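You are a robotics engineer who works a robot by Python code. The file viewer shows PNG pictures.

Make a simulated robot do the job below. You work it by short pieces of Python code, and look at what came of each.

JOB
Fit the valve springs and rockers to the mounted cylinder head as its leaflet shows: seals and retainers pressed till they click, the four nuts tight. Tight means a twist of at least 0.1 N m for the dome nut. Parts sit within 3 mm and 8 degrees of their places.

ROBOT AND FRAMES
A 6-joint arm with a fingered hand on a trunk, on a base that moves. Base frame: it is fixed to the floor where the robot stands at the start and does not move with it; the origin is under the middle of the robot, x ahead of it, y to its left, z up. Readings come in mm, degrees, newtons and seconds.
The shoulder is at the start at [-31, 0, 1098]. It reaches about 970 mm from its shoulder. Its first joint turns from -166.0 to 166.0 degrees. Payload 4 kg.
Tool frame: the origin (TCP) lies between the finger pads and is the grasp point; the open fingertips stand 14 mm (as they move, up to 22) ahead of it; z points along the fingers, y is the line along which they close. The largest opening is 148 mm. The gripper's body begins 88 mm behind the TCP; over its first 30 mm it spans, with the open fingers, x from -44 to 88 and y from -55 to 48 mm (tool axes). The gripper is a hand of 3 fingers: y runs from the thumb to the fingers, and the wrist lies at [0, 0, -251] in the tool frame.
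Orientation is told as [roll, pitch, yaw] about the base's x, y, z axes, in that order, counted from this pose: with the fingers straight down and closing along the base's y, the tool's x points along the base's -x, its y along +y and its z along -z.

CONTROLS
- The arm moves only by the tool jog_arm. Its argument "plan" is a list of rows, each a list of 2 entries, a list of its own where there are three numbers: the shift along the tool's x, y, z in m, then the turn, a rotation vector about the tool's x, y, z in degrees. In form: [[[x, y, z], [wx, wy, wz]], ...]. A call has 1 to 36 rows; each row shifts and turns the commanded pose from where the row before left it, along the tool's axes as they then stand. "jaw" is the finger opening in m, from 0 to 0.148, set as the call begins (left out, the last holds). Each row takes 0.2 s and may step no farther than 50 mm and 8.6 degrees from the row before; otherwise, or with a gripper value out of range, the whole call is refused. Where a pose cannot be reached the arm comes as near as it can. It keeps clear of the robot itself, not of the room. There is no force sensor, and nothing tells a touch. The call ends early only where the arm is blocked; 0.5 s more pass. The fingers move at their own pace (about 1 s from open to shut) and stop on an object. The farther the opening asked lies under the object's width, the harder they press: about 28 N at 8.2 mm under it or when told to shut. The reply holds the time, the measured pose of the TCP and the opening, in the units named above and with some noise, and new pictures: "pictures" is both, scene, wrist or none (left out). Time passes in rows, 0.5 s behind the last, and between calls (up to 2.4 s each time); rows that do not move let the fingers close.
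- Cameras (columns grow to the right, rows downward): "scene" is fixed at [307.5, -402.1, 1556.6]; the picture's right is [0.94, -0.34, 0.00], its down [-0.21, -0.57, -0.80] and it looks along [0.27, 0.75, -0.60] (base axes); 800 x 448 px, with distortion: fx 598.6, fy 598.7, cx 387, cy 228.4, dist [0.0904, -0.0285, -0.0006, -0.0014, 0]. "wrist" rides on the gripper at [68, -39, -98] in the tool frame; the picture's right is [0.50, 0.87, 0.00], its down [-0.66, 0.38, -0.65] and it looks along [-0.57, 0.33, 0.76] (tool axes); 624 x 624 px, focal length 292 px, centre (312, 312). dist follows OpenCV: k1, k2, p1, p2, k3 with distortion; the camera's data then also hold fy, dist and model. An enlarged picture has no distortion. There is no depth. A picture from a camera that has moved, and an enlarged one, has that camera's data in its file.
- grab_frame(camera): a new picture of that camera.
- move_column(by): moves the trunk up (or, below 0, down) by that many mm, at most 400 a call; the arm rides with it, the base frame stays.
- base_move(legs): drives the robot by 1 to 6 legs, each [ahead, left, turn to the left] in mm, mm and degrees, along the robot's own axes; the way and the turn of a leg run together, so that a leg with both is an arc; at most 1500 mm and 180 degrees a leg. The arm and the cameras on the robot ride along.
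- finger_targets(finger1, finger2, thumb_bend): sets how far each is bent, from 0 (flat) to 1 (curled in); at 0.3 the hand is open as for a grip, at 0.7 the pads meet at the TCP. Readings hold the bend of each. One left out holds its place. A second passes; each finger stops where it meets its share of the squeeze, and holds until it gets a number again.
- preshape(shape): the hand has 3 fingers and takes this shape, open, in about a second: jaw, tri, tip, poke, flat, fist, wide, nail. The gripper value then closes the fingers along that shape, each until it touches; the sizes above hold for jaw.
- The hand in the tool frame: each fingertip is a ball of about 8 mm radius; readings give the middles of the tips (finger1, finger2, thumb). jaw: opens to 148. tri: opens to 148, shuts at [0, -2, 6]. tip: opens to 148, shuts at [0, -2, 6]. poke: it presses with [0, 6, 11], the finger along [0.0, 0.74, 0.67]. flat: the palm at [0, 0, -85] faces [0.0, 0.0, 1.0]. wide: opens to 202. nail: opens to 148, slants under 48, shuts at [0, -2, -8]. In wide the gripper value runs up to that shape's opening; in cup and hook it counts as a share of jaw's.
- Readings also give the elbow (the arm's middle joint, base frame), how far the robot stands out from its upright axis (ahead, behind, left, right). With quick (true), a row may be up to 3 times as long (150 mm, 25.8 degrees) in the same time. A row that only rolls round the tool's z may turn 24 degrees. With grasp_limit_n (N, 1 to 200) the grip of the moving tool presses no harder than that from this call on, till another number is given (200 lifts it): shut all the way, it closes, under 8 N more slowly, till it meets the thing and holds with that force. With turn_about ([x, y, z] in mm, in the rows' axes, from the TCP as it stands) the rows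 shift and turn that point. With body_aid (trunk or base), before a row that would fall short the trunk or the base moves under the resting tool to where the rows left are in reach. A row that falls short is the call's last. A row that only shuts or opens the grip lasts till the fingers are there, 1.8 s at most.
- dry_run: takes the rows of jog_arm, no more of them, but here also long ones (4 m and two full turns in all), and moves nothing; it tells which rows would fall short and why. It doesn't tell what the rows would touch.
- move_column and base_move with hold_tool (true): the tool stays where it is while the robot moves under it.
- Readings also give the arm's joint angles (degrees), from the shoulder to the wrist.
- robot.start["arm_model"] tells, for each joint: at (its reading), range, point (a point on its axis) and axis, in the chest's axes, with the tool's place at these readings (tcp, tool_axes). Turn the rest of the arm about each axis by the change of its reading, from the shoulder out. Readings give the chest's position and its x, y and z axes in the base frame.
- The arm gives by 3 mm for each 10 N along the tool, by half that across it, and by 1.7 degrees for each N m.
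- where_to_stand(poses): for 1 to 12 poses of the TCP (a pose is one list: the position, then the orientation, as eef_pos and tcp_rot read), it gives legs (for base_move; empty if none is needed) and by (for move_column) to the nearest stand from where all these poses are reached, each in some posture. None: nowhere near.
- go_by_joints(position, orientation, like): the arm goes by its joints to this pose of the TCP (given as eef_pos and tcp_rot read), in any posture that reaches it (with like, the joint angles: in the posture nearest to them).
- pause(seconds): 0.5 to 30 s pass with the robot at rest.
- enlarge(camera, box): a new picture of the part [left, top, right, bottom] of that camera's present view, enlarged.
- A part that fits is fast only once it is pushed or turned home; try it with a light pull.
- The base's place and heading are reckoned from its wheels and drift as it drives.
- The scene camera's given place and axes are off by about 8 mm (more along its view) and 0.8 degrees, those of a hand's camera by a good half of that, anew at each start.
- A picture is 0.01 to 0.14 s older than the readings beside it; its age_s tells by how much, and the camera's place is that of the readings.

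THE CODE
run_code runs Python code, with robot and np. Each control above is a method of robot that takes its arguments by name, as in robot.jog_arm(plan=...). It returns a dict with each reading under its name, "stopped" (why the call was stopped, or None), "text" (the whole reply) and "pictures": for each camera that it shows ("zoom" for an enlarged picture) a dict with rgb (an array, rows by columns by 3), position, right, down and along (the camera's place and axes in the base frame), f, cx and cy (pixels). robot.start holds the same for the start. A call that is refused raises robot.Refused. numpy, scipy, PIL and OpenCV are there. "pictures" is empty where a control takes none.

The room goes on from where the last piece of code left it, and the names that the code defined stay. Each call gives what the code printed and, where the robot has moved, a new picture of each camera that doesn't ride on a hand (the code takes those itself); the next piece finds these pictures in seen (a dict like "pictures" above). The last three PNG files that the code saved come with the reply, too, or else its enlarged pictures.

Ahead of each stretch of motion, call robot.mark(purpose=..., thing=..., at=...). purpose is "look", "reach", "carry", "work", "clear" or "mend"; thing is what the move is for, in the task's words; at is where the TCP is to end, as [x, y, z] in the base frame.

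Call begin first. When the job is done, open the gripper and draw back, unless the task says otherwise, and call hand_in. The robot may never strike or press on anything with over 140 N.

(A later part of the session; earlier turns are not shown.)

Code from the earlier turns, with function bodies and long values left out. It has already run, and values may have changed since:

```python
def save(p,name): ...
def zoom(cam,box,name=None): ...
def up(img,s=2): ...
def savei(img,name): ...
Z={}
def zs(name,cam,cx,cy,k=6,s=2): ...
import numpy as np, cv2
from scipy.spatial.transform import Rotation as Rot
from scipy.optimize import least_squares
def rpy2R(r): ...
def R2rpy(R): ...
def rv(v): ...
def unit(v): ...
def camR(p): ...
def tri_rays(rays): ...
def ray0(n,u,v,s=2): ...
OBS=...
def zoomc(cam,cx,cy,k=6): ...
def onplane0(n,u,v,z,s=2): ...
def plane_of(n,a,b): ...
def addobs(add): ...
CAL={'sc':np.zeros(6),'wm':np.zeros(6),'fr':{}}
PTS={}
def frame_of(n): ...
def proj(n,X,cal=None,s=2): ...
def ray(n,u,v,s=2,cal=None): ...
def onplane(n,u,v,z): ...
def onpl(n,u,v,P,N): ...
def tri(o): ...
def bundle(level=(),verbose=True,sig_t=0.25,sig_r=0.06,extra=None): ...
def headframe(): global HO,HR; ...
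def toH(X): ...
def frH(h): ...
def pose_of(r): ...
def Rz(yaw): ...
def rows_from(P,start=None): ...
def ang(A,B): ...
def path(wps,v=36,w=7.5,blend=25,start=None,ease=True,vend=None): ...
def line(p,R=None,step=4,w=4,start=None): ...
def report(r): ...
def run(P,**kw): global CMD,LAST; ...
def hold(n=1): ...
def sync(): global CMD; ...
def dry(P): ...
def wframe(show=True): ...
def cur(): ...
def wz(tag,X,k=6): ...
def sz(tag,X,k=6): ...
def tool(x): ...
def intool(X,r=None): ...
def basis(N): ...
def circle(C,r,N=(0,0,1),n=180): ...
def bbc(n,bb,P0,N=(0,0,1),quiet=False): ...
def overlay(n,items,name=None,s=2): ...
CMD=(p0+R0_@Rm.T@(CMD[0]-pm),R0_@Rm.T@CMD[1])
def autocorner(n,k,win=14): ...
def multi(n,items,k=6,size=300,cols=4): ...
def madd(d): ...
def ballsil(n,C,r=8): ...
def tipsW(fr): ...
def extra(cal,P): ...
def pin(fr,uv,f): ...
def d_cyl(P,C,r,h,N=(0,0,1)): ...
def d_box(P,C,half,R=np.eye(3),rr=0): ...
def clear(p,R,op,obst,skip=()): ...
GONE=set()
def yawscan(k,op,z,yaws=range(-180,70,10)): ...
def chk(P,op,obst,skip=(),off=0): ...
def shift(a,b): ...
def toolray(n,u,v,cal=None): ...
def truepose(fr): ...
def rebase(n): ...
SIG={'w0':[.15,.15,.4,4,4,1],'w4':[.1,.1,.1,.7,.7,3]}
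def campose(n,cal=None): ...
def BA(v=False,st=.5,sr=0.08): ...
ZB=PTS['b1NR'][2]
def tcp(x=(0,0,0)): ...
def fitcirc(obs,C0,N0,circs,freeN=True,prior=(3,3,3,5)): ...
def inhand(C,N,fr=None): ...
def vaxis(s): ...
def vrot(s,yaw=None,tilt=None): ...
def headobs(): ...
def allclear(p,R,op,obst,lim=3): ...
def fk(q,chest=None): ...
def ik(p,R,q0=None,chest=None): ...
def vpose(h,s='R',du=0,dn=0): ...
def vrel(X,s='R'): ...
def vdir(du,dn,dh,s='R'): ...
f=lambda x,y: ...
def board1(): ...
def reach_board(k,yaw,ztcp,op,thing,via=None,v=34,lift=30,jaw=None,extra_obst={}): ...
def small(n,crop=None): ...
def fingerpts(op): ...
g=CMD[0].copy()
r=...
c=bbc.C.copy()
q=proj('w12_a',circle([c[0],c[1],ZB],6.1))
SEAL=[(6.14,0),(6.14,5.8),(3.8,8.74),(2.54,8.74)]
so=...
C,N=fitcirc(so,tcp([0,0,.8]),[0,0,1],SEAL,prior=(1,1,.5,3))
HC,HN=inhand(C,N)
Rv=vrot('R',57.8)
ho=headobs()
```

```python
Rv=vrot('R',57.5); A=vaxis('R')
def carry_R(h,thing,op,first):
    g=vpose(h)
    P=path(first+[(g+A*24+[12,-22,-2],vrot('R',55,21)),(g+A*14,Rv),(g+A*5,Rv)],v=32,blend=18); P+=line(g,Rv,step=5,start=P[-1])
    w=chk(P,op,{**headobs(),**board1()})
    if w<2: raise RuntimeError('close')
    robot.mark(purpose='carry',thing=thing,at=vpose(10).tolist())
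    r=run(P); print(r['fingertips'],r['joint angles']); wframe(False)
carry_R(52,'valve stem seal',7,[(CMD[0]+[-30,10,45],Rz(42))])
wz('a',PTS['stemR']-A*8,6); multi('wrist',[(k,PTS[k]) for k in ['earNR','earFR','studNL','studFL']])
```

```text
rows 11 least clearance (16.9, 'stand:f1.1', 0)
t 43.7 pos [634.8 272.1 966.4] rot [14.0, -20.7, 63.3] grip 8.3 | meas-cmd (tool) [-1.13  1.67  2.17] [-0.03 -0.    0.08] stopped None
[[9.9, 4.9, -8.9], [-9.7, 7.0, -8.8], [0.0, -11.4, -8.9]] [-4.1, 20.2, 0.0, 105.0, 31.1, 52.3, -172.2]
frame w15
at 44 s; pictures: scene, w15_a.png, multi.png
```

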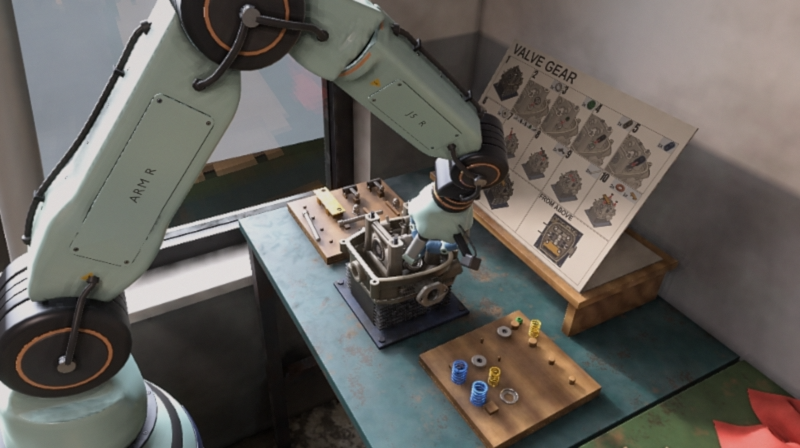

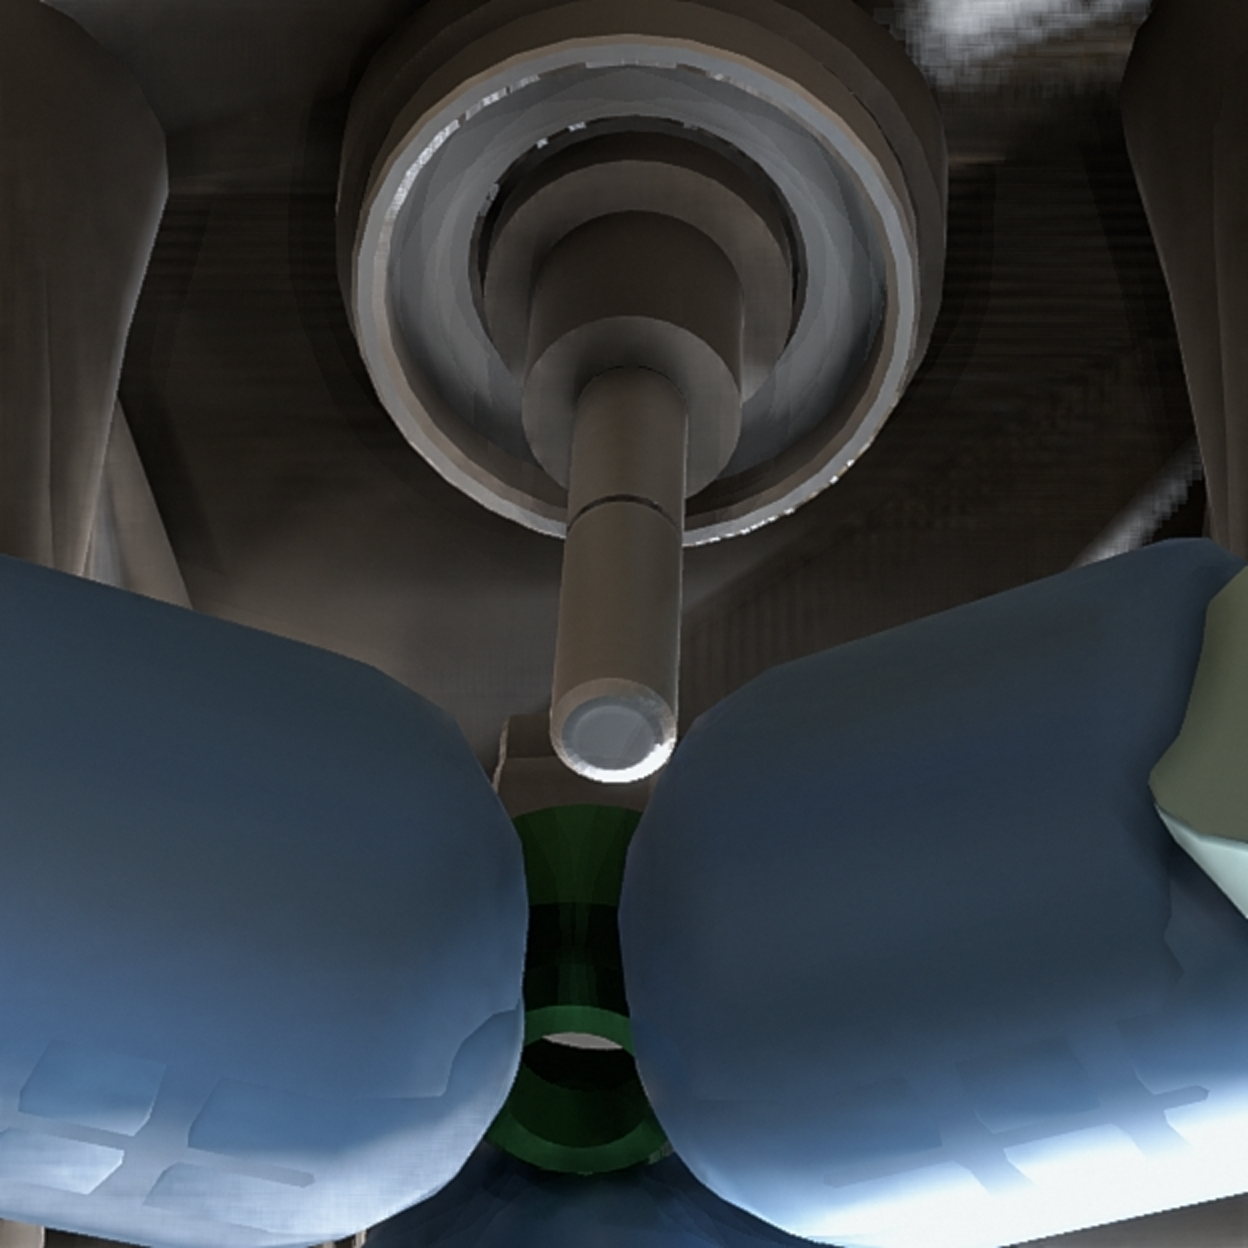

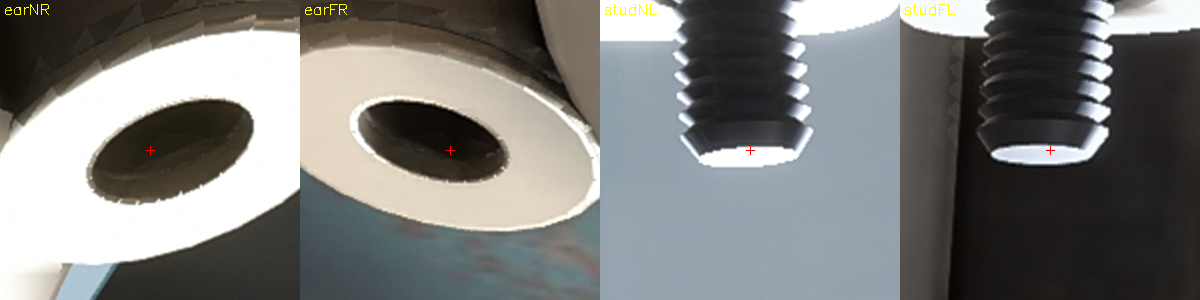

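```python
madd({'earNR':(170,150),'earFR':(431,140),'studNL':(748,157),'studFL':(1043,155)})
addobs({'w15_a':{'stemR':(614,736),'guideR':bbc('w15_a',(522,741,316,None),PTS['guideR'],A),'stepR':bbc('w15_a',(485,792,160,None),PTS['stepR'],A)}})
import time; t0=time.time(); BA(); print(time.time()-t0)
def status(s='R',hs=(0,)):
    pt,Rt=truepose(cur()); print('true-cmd',vrel(PTS['pad'+s]+pt-CMD[0],s),np.degrees(Rot.from_matrix(CMD[1].T@Rt).as_rotvec()),'stem',vrel(PTS['stem'+s],s))
    for h in hs: print(' part at',h,vrel(pt+Rt@(HC+HN*h),s))
    return pt,Rt
pt,Rt=status('R',(0,7))
C=pt+Rt@HC;N=Rt@HN; print(proj('w15_a',circle(C,6.14,N))[:,1].min(),proj('w15_a',C+8.74*N),proj('w15_a',circle(C+8.74*N,3.8,N))[:,1].max())
```

```text
w15_a centre [633.55 287.52 930.35] dia 9.82 res [-0. -0.  0.]
w15_a centre [632.94 291.21 921.34] dia 14.38 res [-0. -0. -0.]
cost 102.1 n 248
sc [ 0.22  0.95 -0.85  4.77 -6.88  8.81] [0.1  0.11 0.07 1.68 1.61 1.44]
wm [0.17 0.39 0.04 5.86 0.19 0.1 ] [0.06 0.09 0.08 0.22 0.31 0.52]
w8 [-0.06  0.26 -0.06  0.73  0.17 -0.3 ]
w9 [ 0.01  0.04 -0.03  0.87 -0.01  0.54]
w10 [ 0.01  0.02  0.02 -0.4   0.12  0.44]
w15 [ 0.09 -0.06  0.06 -0.2   0.75 -0.72]
head [626.39 331.72 983.54] 8.435956545568848
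23.327069759368896
true-cmd [-0.13  0.54 -0.86] [-0.   -0.09 -0.08] stem [ 0.05  0.19 38.11]
 part at 0 [-0.08  0.67 50.95]
 part at 7 [ 0.09  0.5  57.94]
809.0295746332508 [ 590.35 1100.16] 1183.6775397965432
at 44 s; pictures: none, as the robot has not moved
```

```python
def solveframe(fr=None,st=.7,sr=.12):
    fr=fr or cur(); L=[(n,k,uv) for k,o in OBS.items() if k in PTS for n,uv in o.items() if frame_of(n)==fr]
    sg=np.array(SIG.get(fr,[sr]*3+[st]*3))
    def f(x):
        cal={'sc':CAL['sc'],'wm':CAL['wm'],'fr':{fr:x}}
        return np.concatenate([(proj(n,PTS[k],cal)-np.array(uv))/2 for n,k,uv in L]+[x/sg])
    s=least_squares(f,np.zeros(6),loss='soft_l1',f_scale=2); CAL['fr'][fr]=s.x; print(fr,s.x,'res px',(s.fun[:-6]*2).round(0))
so=[('w15_a',0,(588,804)),('w15_a',0,(515,817)),('w15_a',0,(640,811)),('w15_a',1,(578,903)),('w15_a',2,(580,1006)),('w15_a',2,(585,1173)),('w15_a',2,(495,1137)),('w15_a',2,(665,1153)),('w15_a',3,(580,1033)),('w15_a',3,(585,1148)),('w15_a',3,(509,1100)),('w15_a',3,(530,1049)),('w15_a',3,(632,1050))]
C,N=fitcirc(so,C,N,SEAL,prior=(.4,.4,.4,1.5)); HC,HN=inhand(C,N); status('R',(0,7))
```

```text
res px [-1.  1. -2. -4. -0. -3. -1.  2.  2. -1.  2.  1.  2.] sd [0.17 0.11 0.23 0.41 0.8 ]
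in hand [-0.97  0.26  3.27] axis [ 0.01 -0.03 -1.  ] tilt 2.0
true-cmd [-0.13  0.54 -0.86] [-0.   -0.09 -0.08] stem [ 0.05  0.19 38.11]
 part at 0 [ 0.23  0.85 50.33]
 part at 7 [ 0.4   0.67 57.33]
at 44 s; pictures: none, as the robot has not moved
```

```python
HC=np.array([-0.6,0.25,2.6])
P=line(CMD[0]+vdir(-.25,-.25,-11),step=5.5); P+=line(P[-1][0]+vdir(0,0,-10.5),step=2.1,start=P[-1])
r=run(P); print(r['fingertips'])
wframe(False); wz('a',tcp([0,0,0]),6)
```

```text
t 45.6 pos [632.3 280.6 948.5] rot [13.9, -20.2, 63.2] grip 8.3 | meas-cmd (tool) [-1.2   2.88  0.6 ] [0.11 0.46 0.3 ] stopped None
[[9.9, 4.9, -8.9], [-9.7, 7.0, -8.8], [0.0, -11.4, -8.9]]
frame w16
at 46 s; pictures: scene, w16_a.png
```

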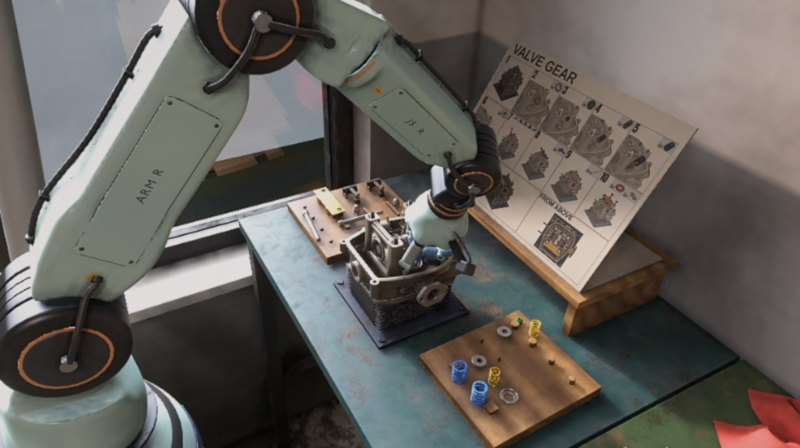

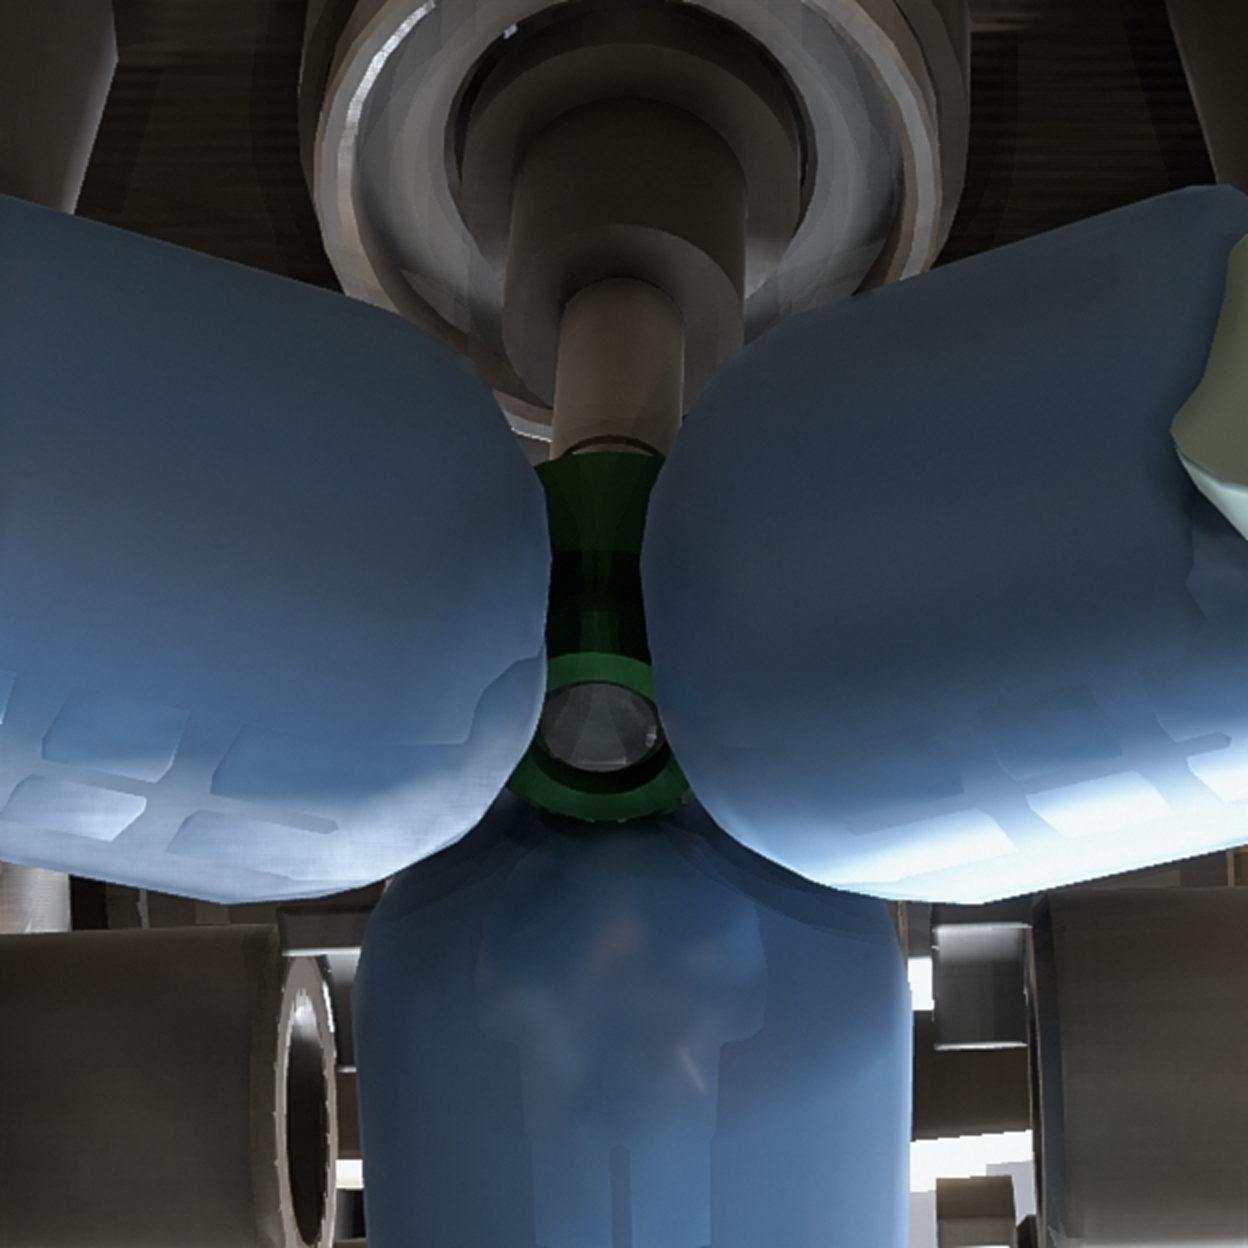

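```python
print(vrel(tcp(HC)))
robot.mark(purpose='work',thing='valve stem seal',at=vpose(7).tolist())
P=line(CMD[0]+vdir(-.2,0,-14),step=4); P+=line(P[-1][0]+vdir(0,0,-8),step=2,start=P[-1])
r=run(P,grasp_limit_n=8); print(r['fingertips'],r['joint angles']); print(vrel(tcp(HC)))
wframe(False); wz('a',tcp([0,0,-3]),4.5)
```

```text
[-0.09 -0.26 30.36]
t 47.6 pos [631.2 288.8 928.9] rot [13.9, -20.2, 63.2] grip 7.6 | meas-cmd (tool) [-0.77  2.23 -0.13] [0.11 0.46 0.3 ] stopped None
[[9.9, 4.9, -8.9], [-9.1, 4.6, -9.7], [-1.2, -11.6, -8.0]] [-6.4, 23.8, 0.0, 106.2, 32.7, 47.2, -173.1]
[-0.29 -0.26  8.36]
frame w17
at 48 s; pictures: scene, w17_a.png
```

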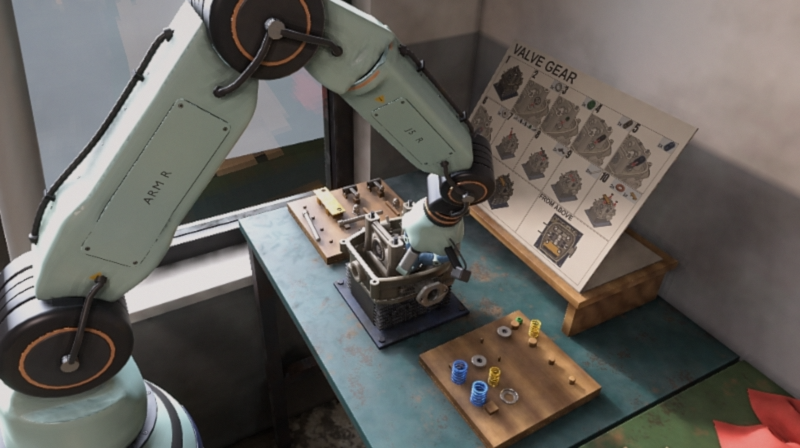

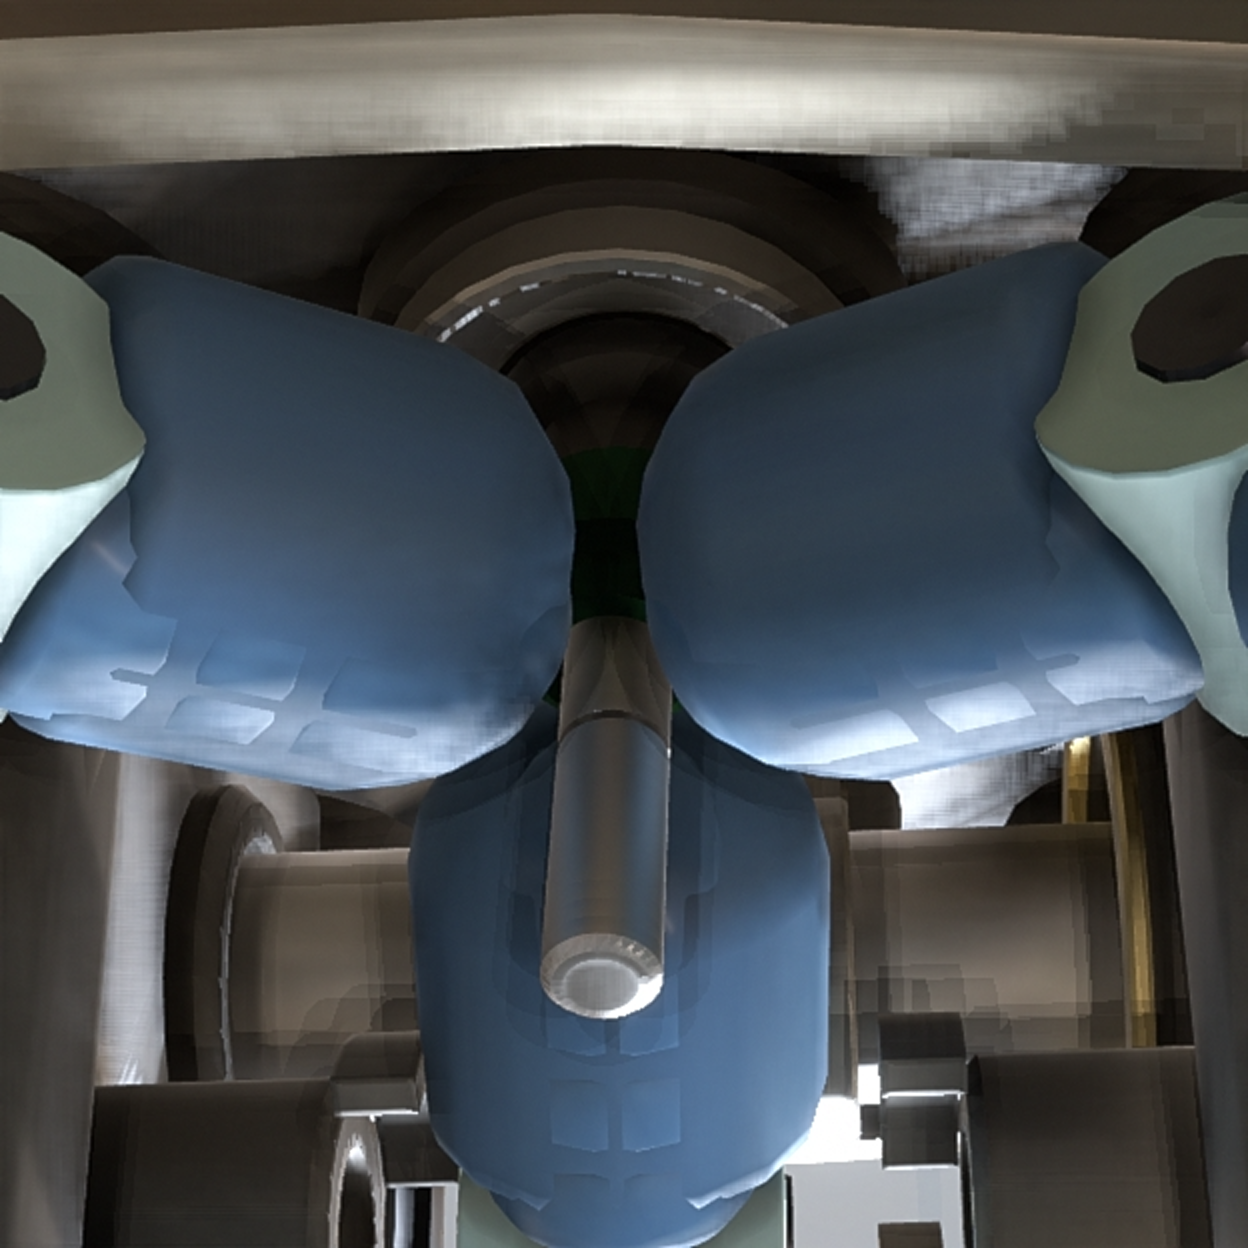

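```python
from scipy.optimize import brentq
def hof(n,y,r,s='R',far=False):
    A=vaxis(s); P0=PTS['pad'+s]; D=unit(PTS['stem'+s]-P0)
    return brentq(lambda h:(proj(n,circle(P0+D*h,r,D))[:,1].max() if far else proj(n,circle(P0+D*h,r,D))[:,1].min())-y,-10,60)
addobs({'w17_a':{'stemR':(602,985)}}); solveframe()
print('groove',hof('w15_a',497,2.5),hof('w10_a',627,2.5),hof('w17_a',710,2.5),'seal top',hof('w17_a',616,2.5),'seal bottom',hof('w17_a',447,6.14),'seat rim',hof('w17_a',249,13.15),hof('w15_a',34,13.15))
status('R')
```

```text
w17 [ 0.06 -0.   -0.02  0.31  0.36  1.56] res px [-0.  0.]
groove 24.465888885586352 24.31917086559175 24.250618297522593 seal top 17.827982287835418 seal bottom 9.822285464679021 seat rim 3.7674797081807574 3.1433575660615594
true-cmd [0.41 1.04 1.37] [-0.02 -0.06  0.01] stem [ 0.05  0.19 38.11]
 part at 0 [0.12 0.79 9.73]
at 48 s; pictures: none, as the robot has not moved
```

```python
r=run(line(CMD[0]+vdir(0,0,-4),step=1.4),grasp_limit_n=12); print(r['fingertips'],r['joint angles'])
wframe(False); wz('a',tcp([0,0,-7]),4.5)
```

```text
t 48.5 pos [632.9 288.5 927.5] rot [13.8, -20.2, 63.3] grip 7.8 | meas-cmd (tool) [-0.73  0.27 -3.09] [0.17 0.48 0.2 ] stopped None
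[[9.9, 4.9, -8.9], [-9.1, 4.6, -9.7], [-0.4, -11.1, -9.1]] [-6.5, 23.9, 0.0, 106.4, 32.8, 46.8, -173.1]
frame w18
at 49 s; pictures: scene, w18_a.png
```

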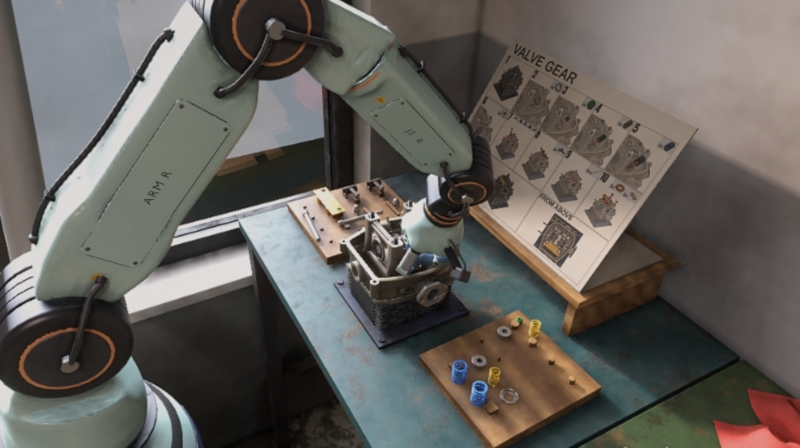

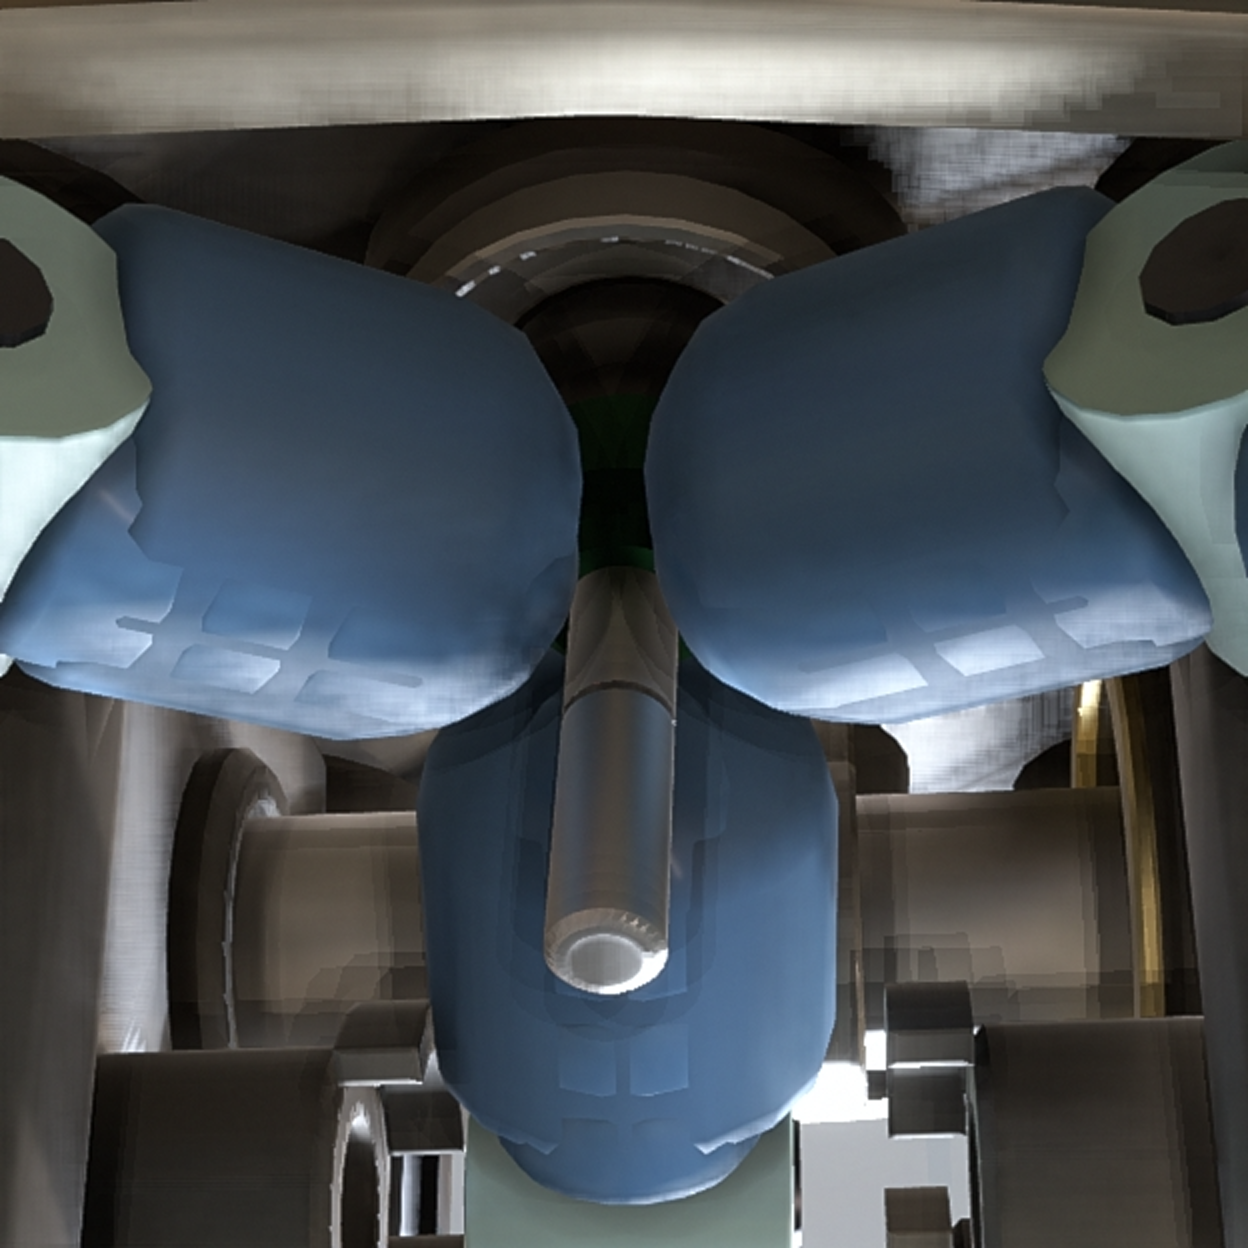

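```python
SIG[cur()]=[.15,.15,.15,3,3,3]
addobs({'w18_a':{'stemR':(606,961)}})
def selfframe(n,tipuv,groove_y,s='R'):
    # pose along the stem from the tip and the groove; the sideways play is small
    fr=frame_of(n); A=vaxis(s); nin=np.cross(A,HR[:,0])*(1 if s=='R' else -1)
    def f(x):
        CAL['fr'][fr]=np.r_[0,0,0,HR[:,0]*x[0]+nin*x[1]+A*x[2]]
        return np.r_[(proj(n,PTS['stem'+s])-tipuv)/2,x[1]/.5]
    r=least_squares(f,[0,0,0.]); f(r.x); print('true-cmd',r.x,'groove',hof(n,groove_y,2.5,s))
selfframe('w18_a',(606,961),681); print('seal top',hof('w18_a',566,2.5))
r=run(line(CMD[0]+vdir(0,0,-3),step=1.5)); print(r['fingertips'])
wframe(False); wz('a',tcp([0,0,-10]),4.5)
```

```text
true-cmd [ 0.39 -0.    4.59] groove 24.081000441231954
seal top 16.219282115681203
t 49.1 pos [633.1 288.6 927. ] rot [14.0, -19.8, 63.0] grip 8.5 | meas-cmd (tool) [-0.72  0.01 -5.61] [0.08 0.8  0.57] stopped None
[[9.9, 4.9, -8.9], [-10.5, 6.0, -8.7], [-0.4, -11.1, -9.1]]
frame w19
at 49 s; pictures: scene, w19_a.png
```

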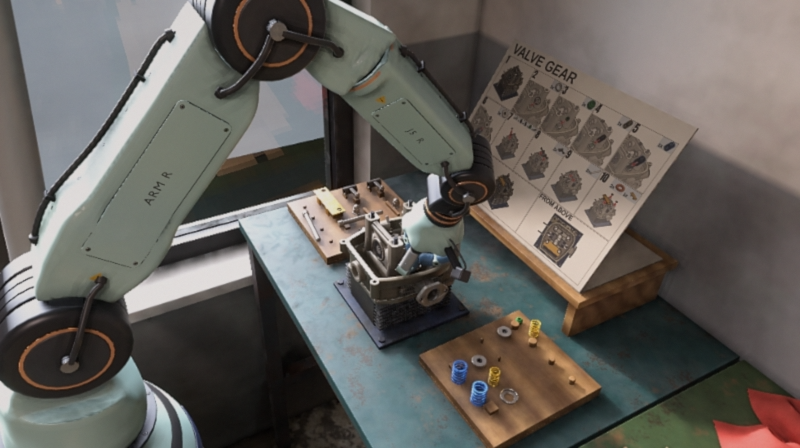

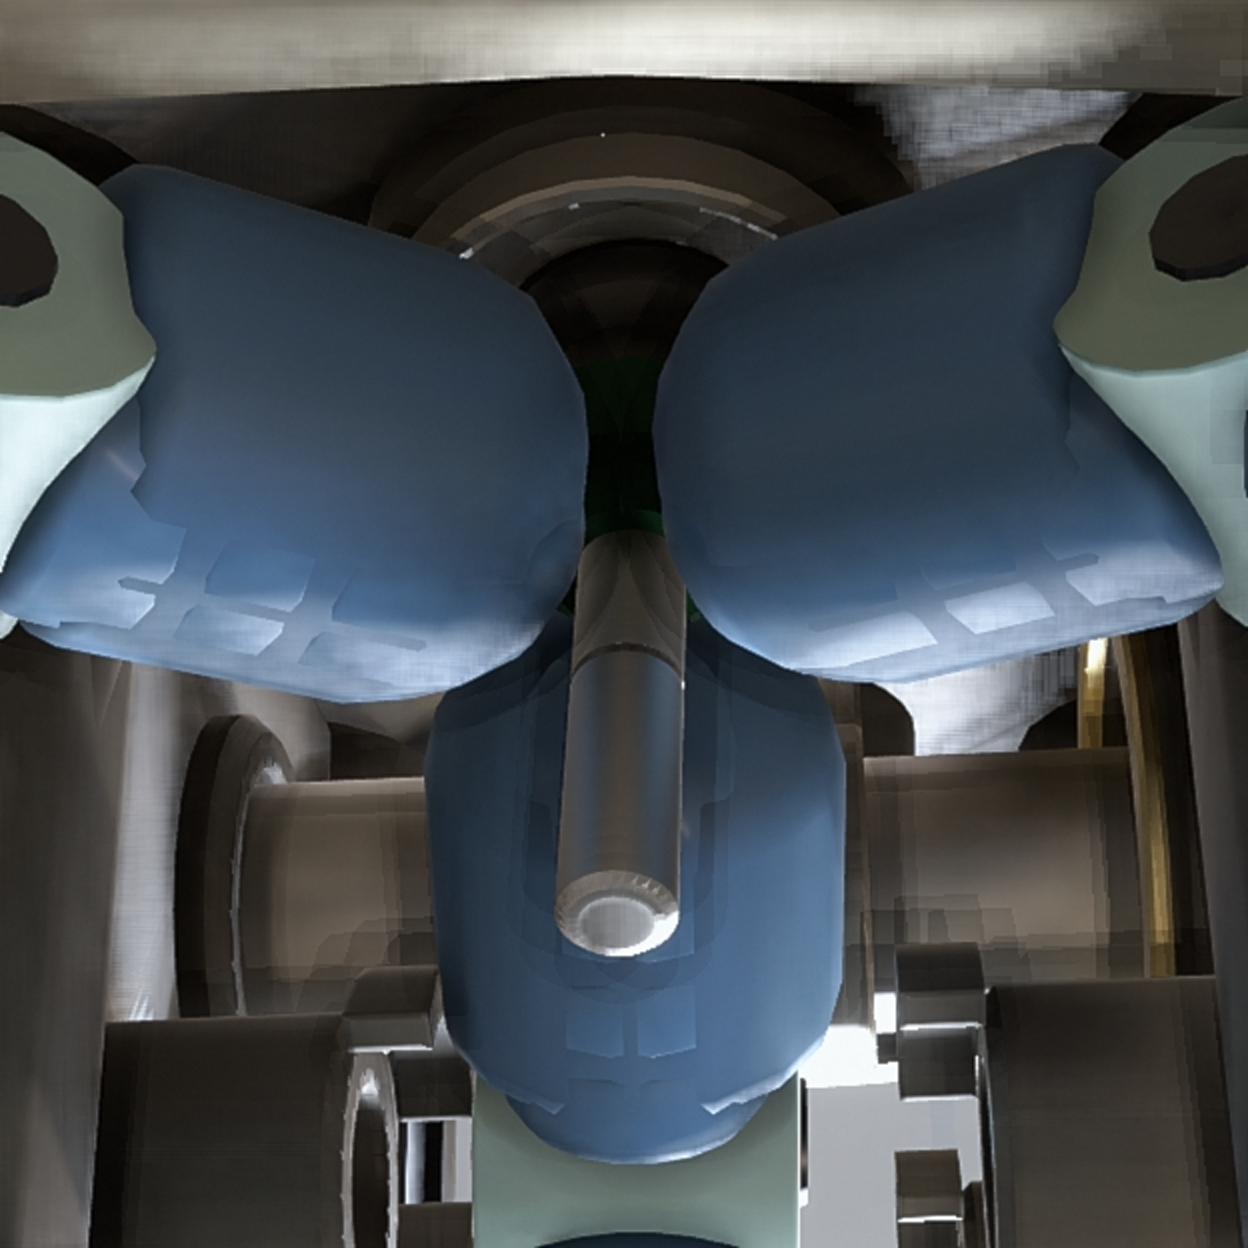

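```python
selfframe(cur()+'_a',(616,922),643); print('seal top',hof(cur()+'_a',528,2.5))
r=run(line(CMD[0]+vdir(0,0,9),step=3),grasp_limit_n=5); print(r['fingertips'])
wframe(False); wz('a',tcp([0,0,-1]),4.5); small(cur()+'_a')
```

```text
true-cmd [ 0.7  -0.    7.33] groove 24.20117103066463
seal top 16.379290620881424
t 50.0 pos [631.7 289.3 929.7] rot [14.2, -19.8, 63.1] grip 7.4 | meas-cmd (tool) [-1.68  2.14  1.32] [-0.16  0.82  0.49] stopped None
[[9.4, 4.1, -8.3], [-9.9, 5.1, -8.9], [0.3, -12.1, -8.4]]
frame w20
at 50 s; pictures: scene, w20_a.png
```

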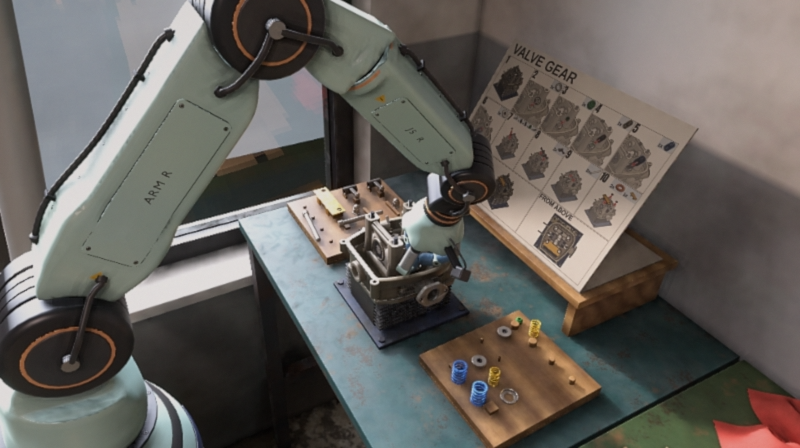

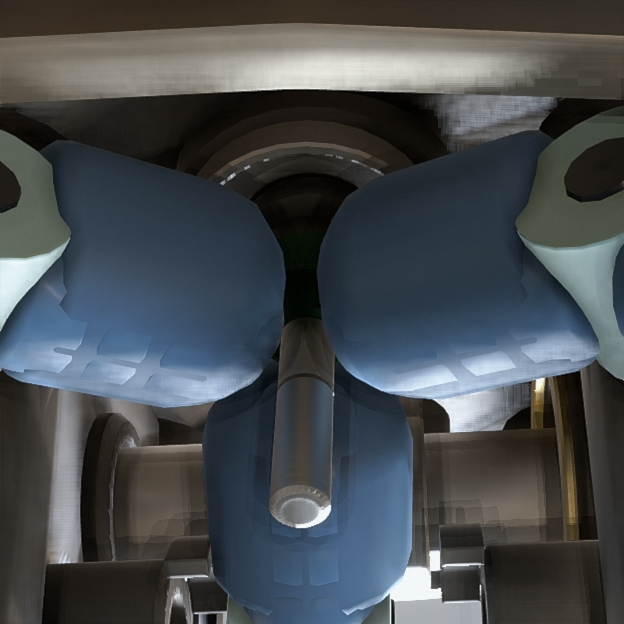

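```python
selfframe(cur()+'_a',(602,1018),749); print('seal top',hof(cur()+'_a',635,2.5))
r=run(line(CMD[0]+vdir(0,0,2),step=2)); print(r['fingertips'])
wframe(False); wz('a',tcp([0,0,-1]),4.5); small(cur()+'_a')
```

```text
true-cmd [ 0.35  0.   -0.01] groove 24.505923405615583
seal top 16.61312891759334
t 50.8 pos [633.6 286.6 931.7] rot [14.2, -19.8, 63.1] grip 7.3 | meas-cmd (tool) [-0.92 -0.1   0.26] [-0.16  0.82  0.49] stopped None
[[9.5, 5.3, -8.4], [-9.6, 5.3, -7.6], [0.5, -11.1, -9.0]]
frame w21
at 51 s; pictures: scene, w21_a.png
```

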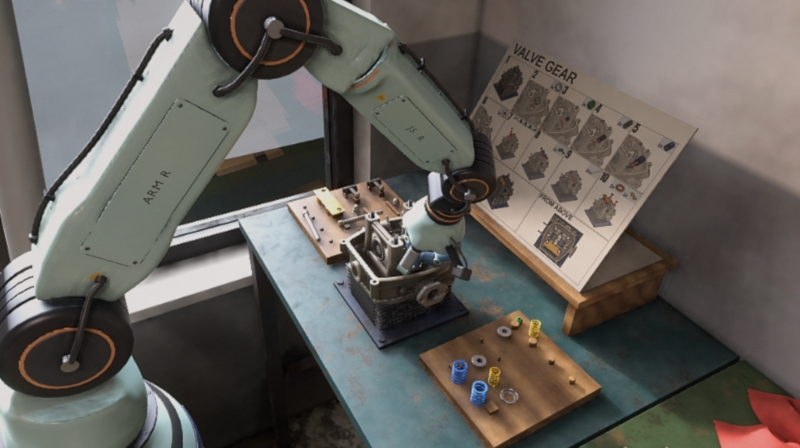

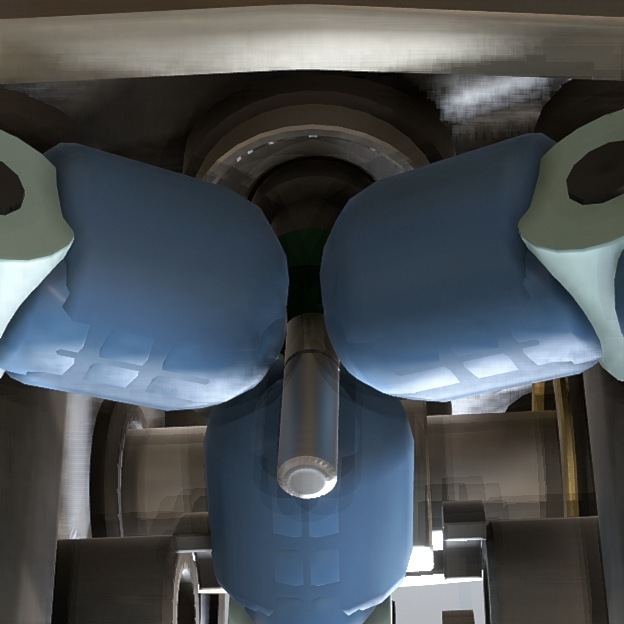

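```python
savei(up(Z[cur()]['rgb'])[300:800,100:1100],'o.png'); sz('v',PTS['padR']+A*15,6)
```

```text
s11_v
at 51 s; pictures: o.png, s11_v.png
```

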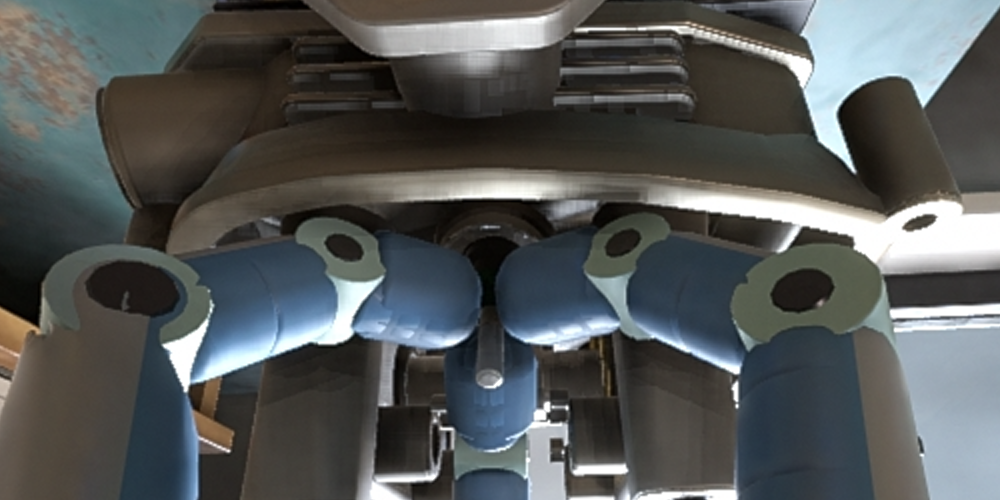

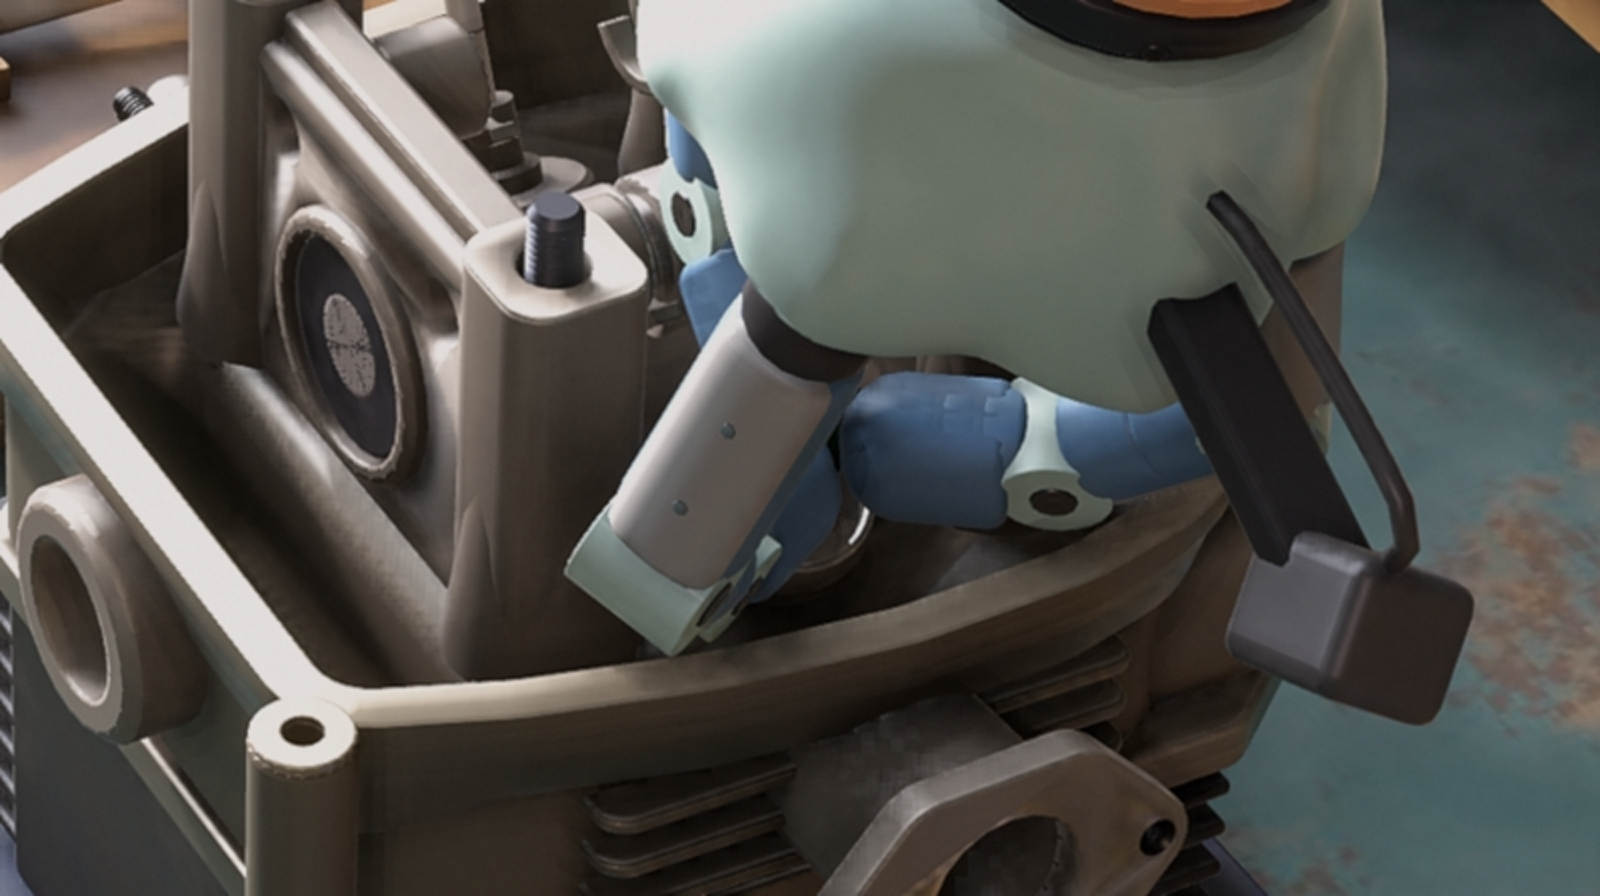

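```python
fr=cur(); selfframe(fr+'_a',(616,958),700); print('seal top',hof(fr+'_a',624,2.5))
K={'td':pin(fr,(444,545),2),'tp':pin(fr,(233,589),2),'fd':pin(fr,(722,544),0),'fp':pin(fr,(903,590),0)}; print(K)
pt,Rt=truepose(fr); print('thumb dip by two cameras',(tri({fr:(444,545),'s11_v':(1054,501)})[0]-pt)@Rt)
pt,Rt=truepose('w19'); ho=headobs()
for az,d,p in [(30,K['fd'],K['fp']),(150,K['fd'],K['fp']),(270,K['td'],K['tp'])]:
    e=np.array([np.cos(np.radians(az)),np.sin(np.radians(az)),0]); J=[e*11.3+[0,0,-8.8],e*d[0]+[0,0,d[1]],e*p[0]+[0,0,p[1]]]
    for i in (0,1):
        Q=pt+np.linspace(J[i],J[i+1],20)@Rt.T
        print(az,i,sorted([(round(float(f(Q).min()),1),k) for k,f in ho.items()])[:3])
```

```text
true-cmd [ 0.79 -0.    1.34] groove 24.56440299027779
seal top 19.16240504971669
{'td': array([ 32.41, -15.7 ]), 'tp': array([ 52.91, -41.21]), 'fd': array([ 32.37, -15.35]), 'fp': array([ 52.67, -41.3 ])}
thumb dip by two cameras [  6.68 -32.32 -11.43]
30 0 [(11.0, 'rim'), (13.8, 'towerNR'), (16.3, 'footNR')]
30 1 [(11.0, 'rim'), (15.2, 'towerNR'), (17.1, 'footNR')]
150 0 [(9.5, 'cradleFR'), (12.8, 'cradleNR'), (13.0, 'bossFR')]
150 1 [(11.3, 'cradleFR'), (12.7, 'bossFR'), (14.8, 'cradleNR')]
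270 0 [(10.5, 'rim'), (15.2, 'towerFR'), (17.1, 'footFR')]
270 1 [(10.5, 'rim'), (17.5, 'towerFR'), (18.6, 'footFR')]
at 51 s; pictures: none, as the robot has not moved
```

```python
print(vrel(tcp(HC)))
base=CMD[0]-vdir(0,0,vrel(tcp(HC))[2])   # seal bottom at height 0
robot.mark(purpose='mend',thing='valve stem seal',at=(base+vdir(0,0,7.5)).tolist())
P=line(base+vdir(0,0,24),step=4); P+=line(base+vdir(-.3,0,11),step=4.4,start=P[-1]); P+=line(base+vdir(-.3,0,-2.5),step=2,start=P[-1]); P+=[P[-1]]
r=run(P,grasp_limit_n=12); print(r['fingertips'])
wframe(False); wz('a',tcp([0,0,-12]),4.5); small(cur()+'_a')
```

```text
[-0.29 -0.26 12.36]
t 53.8 pos [633.7 288.9 927.2] rot [13.9, -20.1, 63.0] grip 9.7 | meas-cmd (tool) [-1.46 -0.63 -9.56] [0.18 0.51 0.5 ] stopped None
[[10.0, 5.2, -9.0], [-9.9, 5.7, -8.6], [0.5, -10.3, -10.0]]
frame w22
at 54 s; pictures: scene, w22_a.png
```

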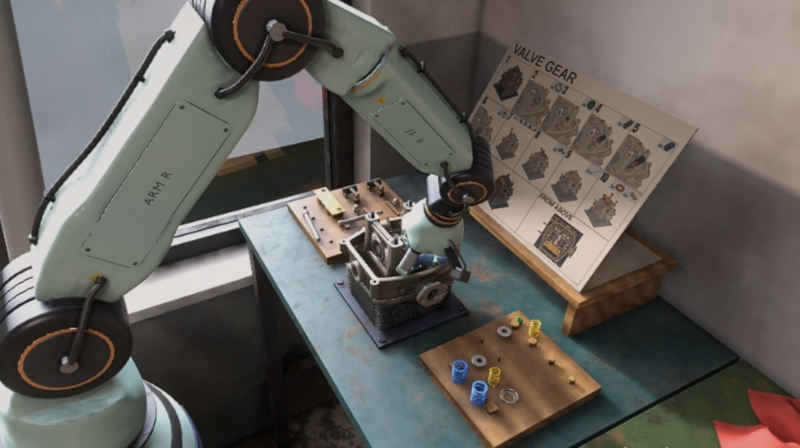

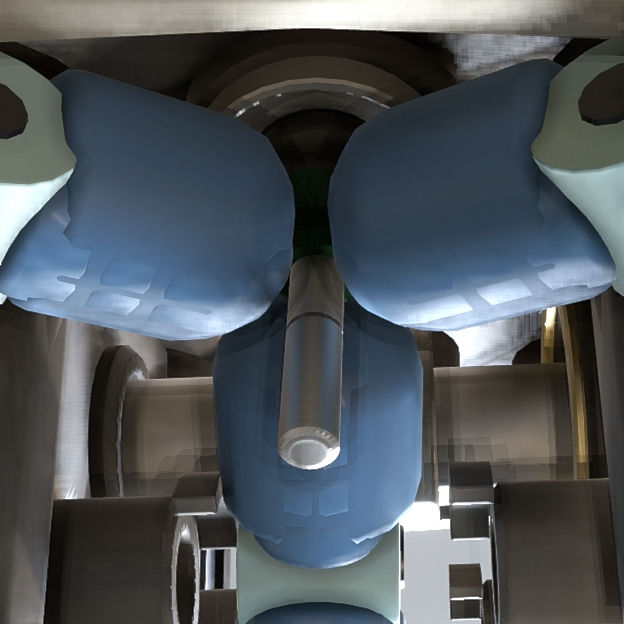

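```python
selfframe(cur()+'_a',(618,902),623); print('seal top',hof(cur()+'_a',508,2.5))
robot.mark(purpose='work',thing='valve stem seal',at=(base+vdir(0,0,12)).tolist())
P=line(base+vdir(-.3,0,8),step=3.5); P+=line(base+vdir(-.3,0,12),step=1.4,start=P[-1])
r=run(P,grasp_limit_n=5); print(r['fingertips'])
wframe(False); wz('a',tcp([0,0,0]),4.5); small(cur()+'_a')
```

```text
true-cmd [ 1.03 -0.   10.64] groove 24.316979754679064
seal top 16.564821522552737
t 55.6 pos [632.2 287.9 932.2] rot [14.1, -19.8, 63.0] grip 7.4 | meas-cmd (tool) [-1.76  1.49  0.07] [-0.02  0.8   0.58] stopped None
[[10.0, 5.2, -9.0], [-9.9, 5.7, -8.6], [0.0, -10.2, -8.6]]
frame w23
at 56 s; pictures: scene, w23_a.png
```

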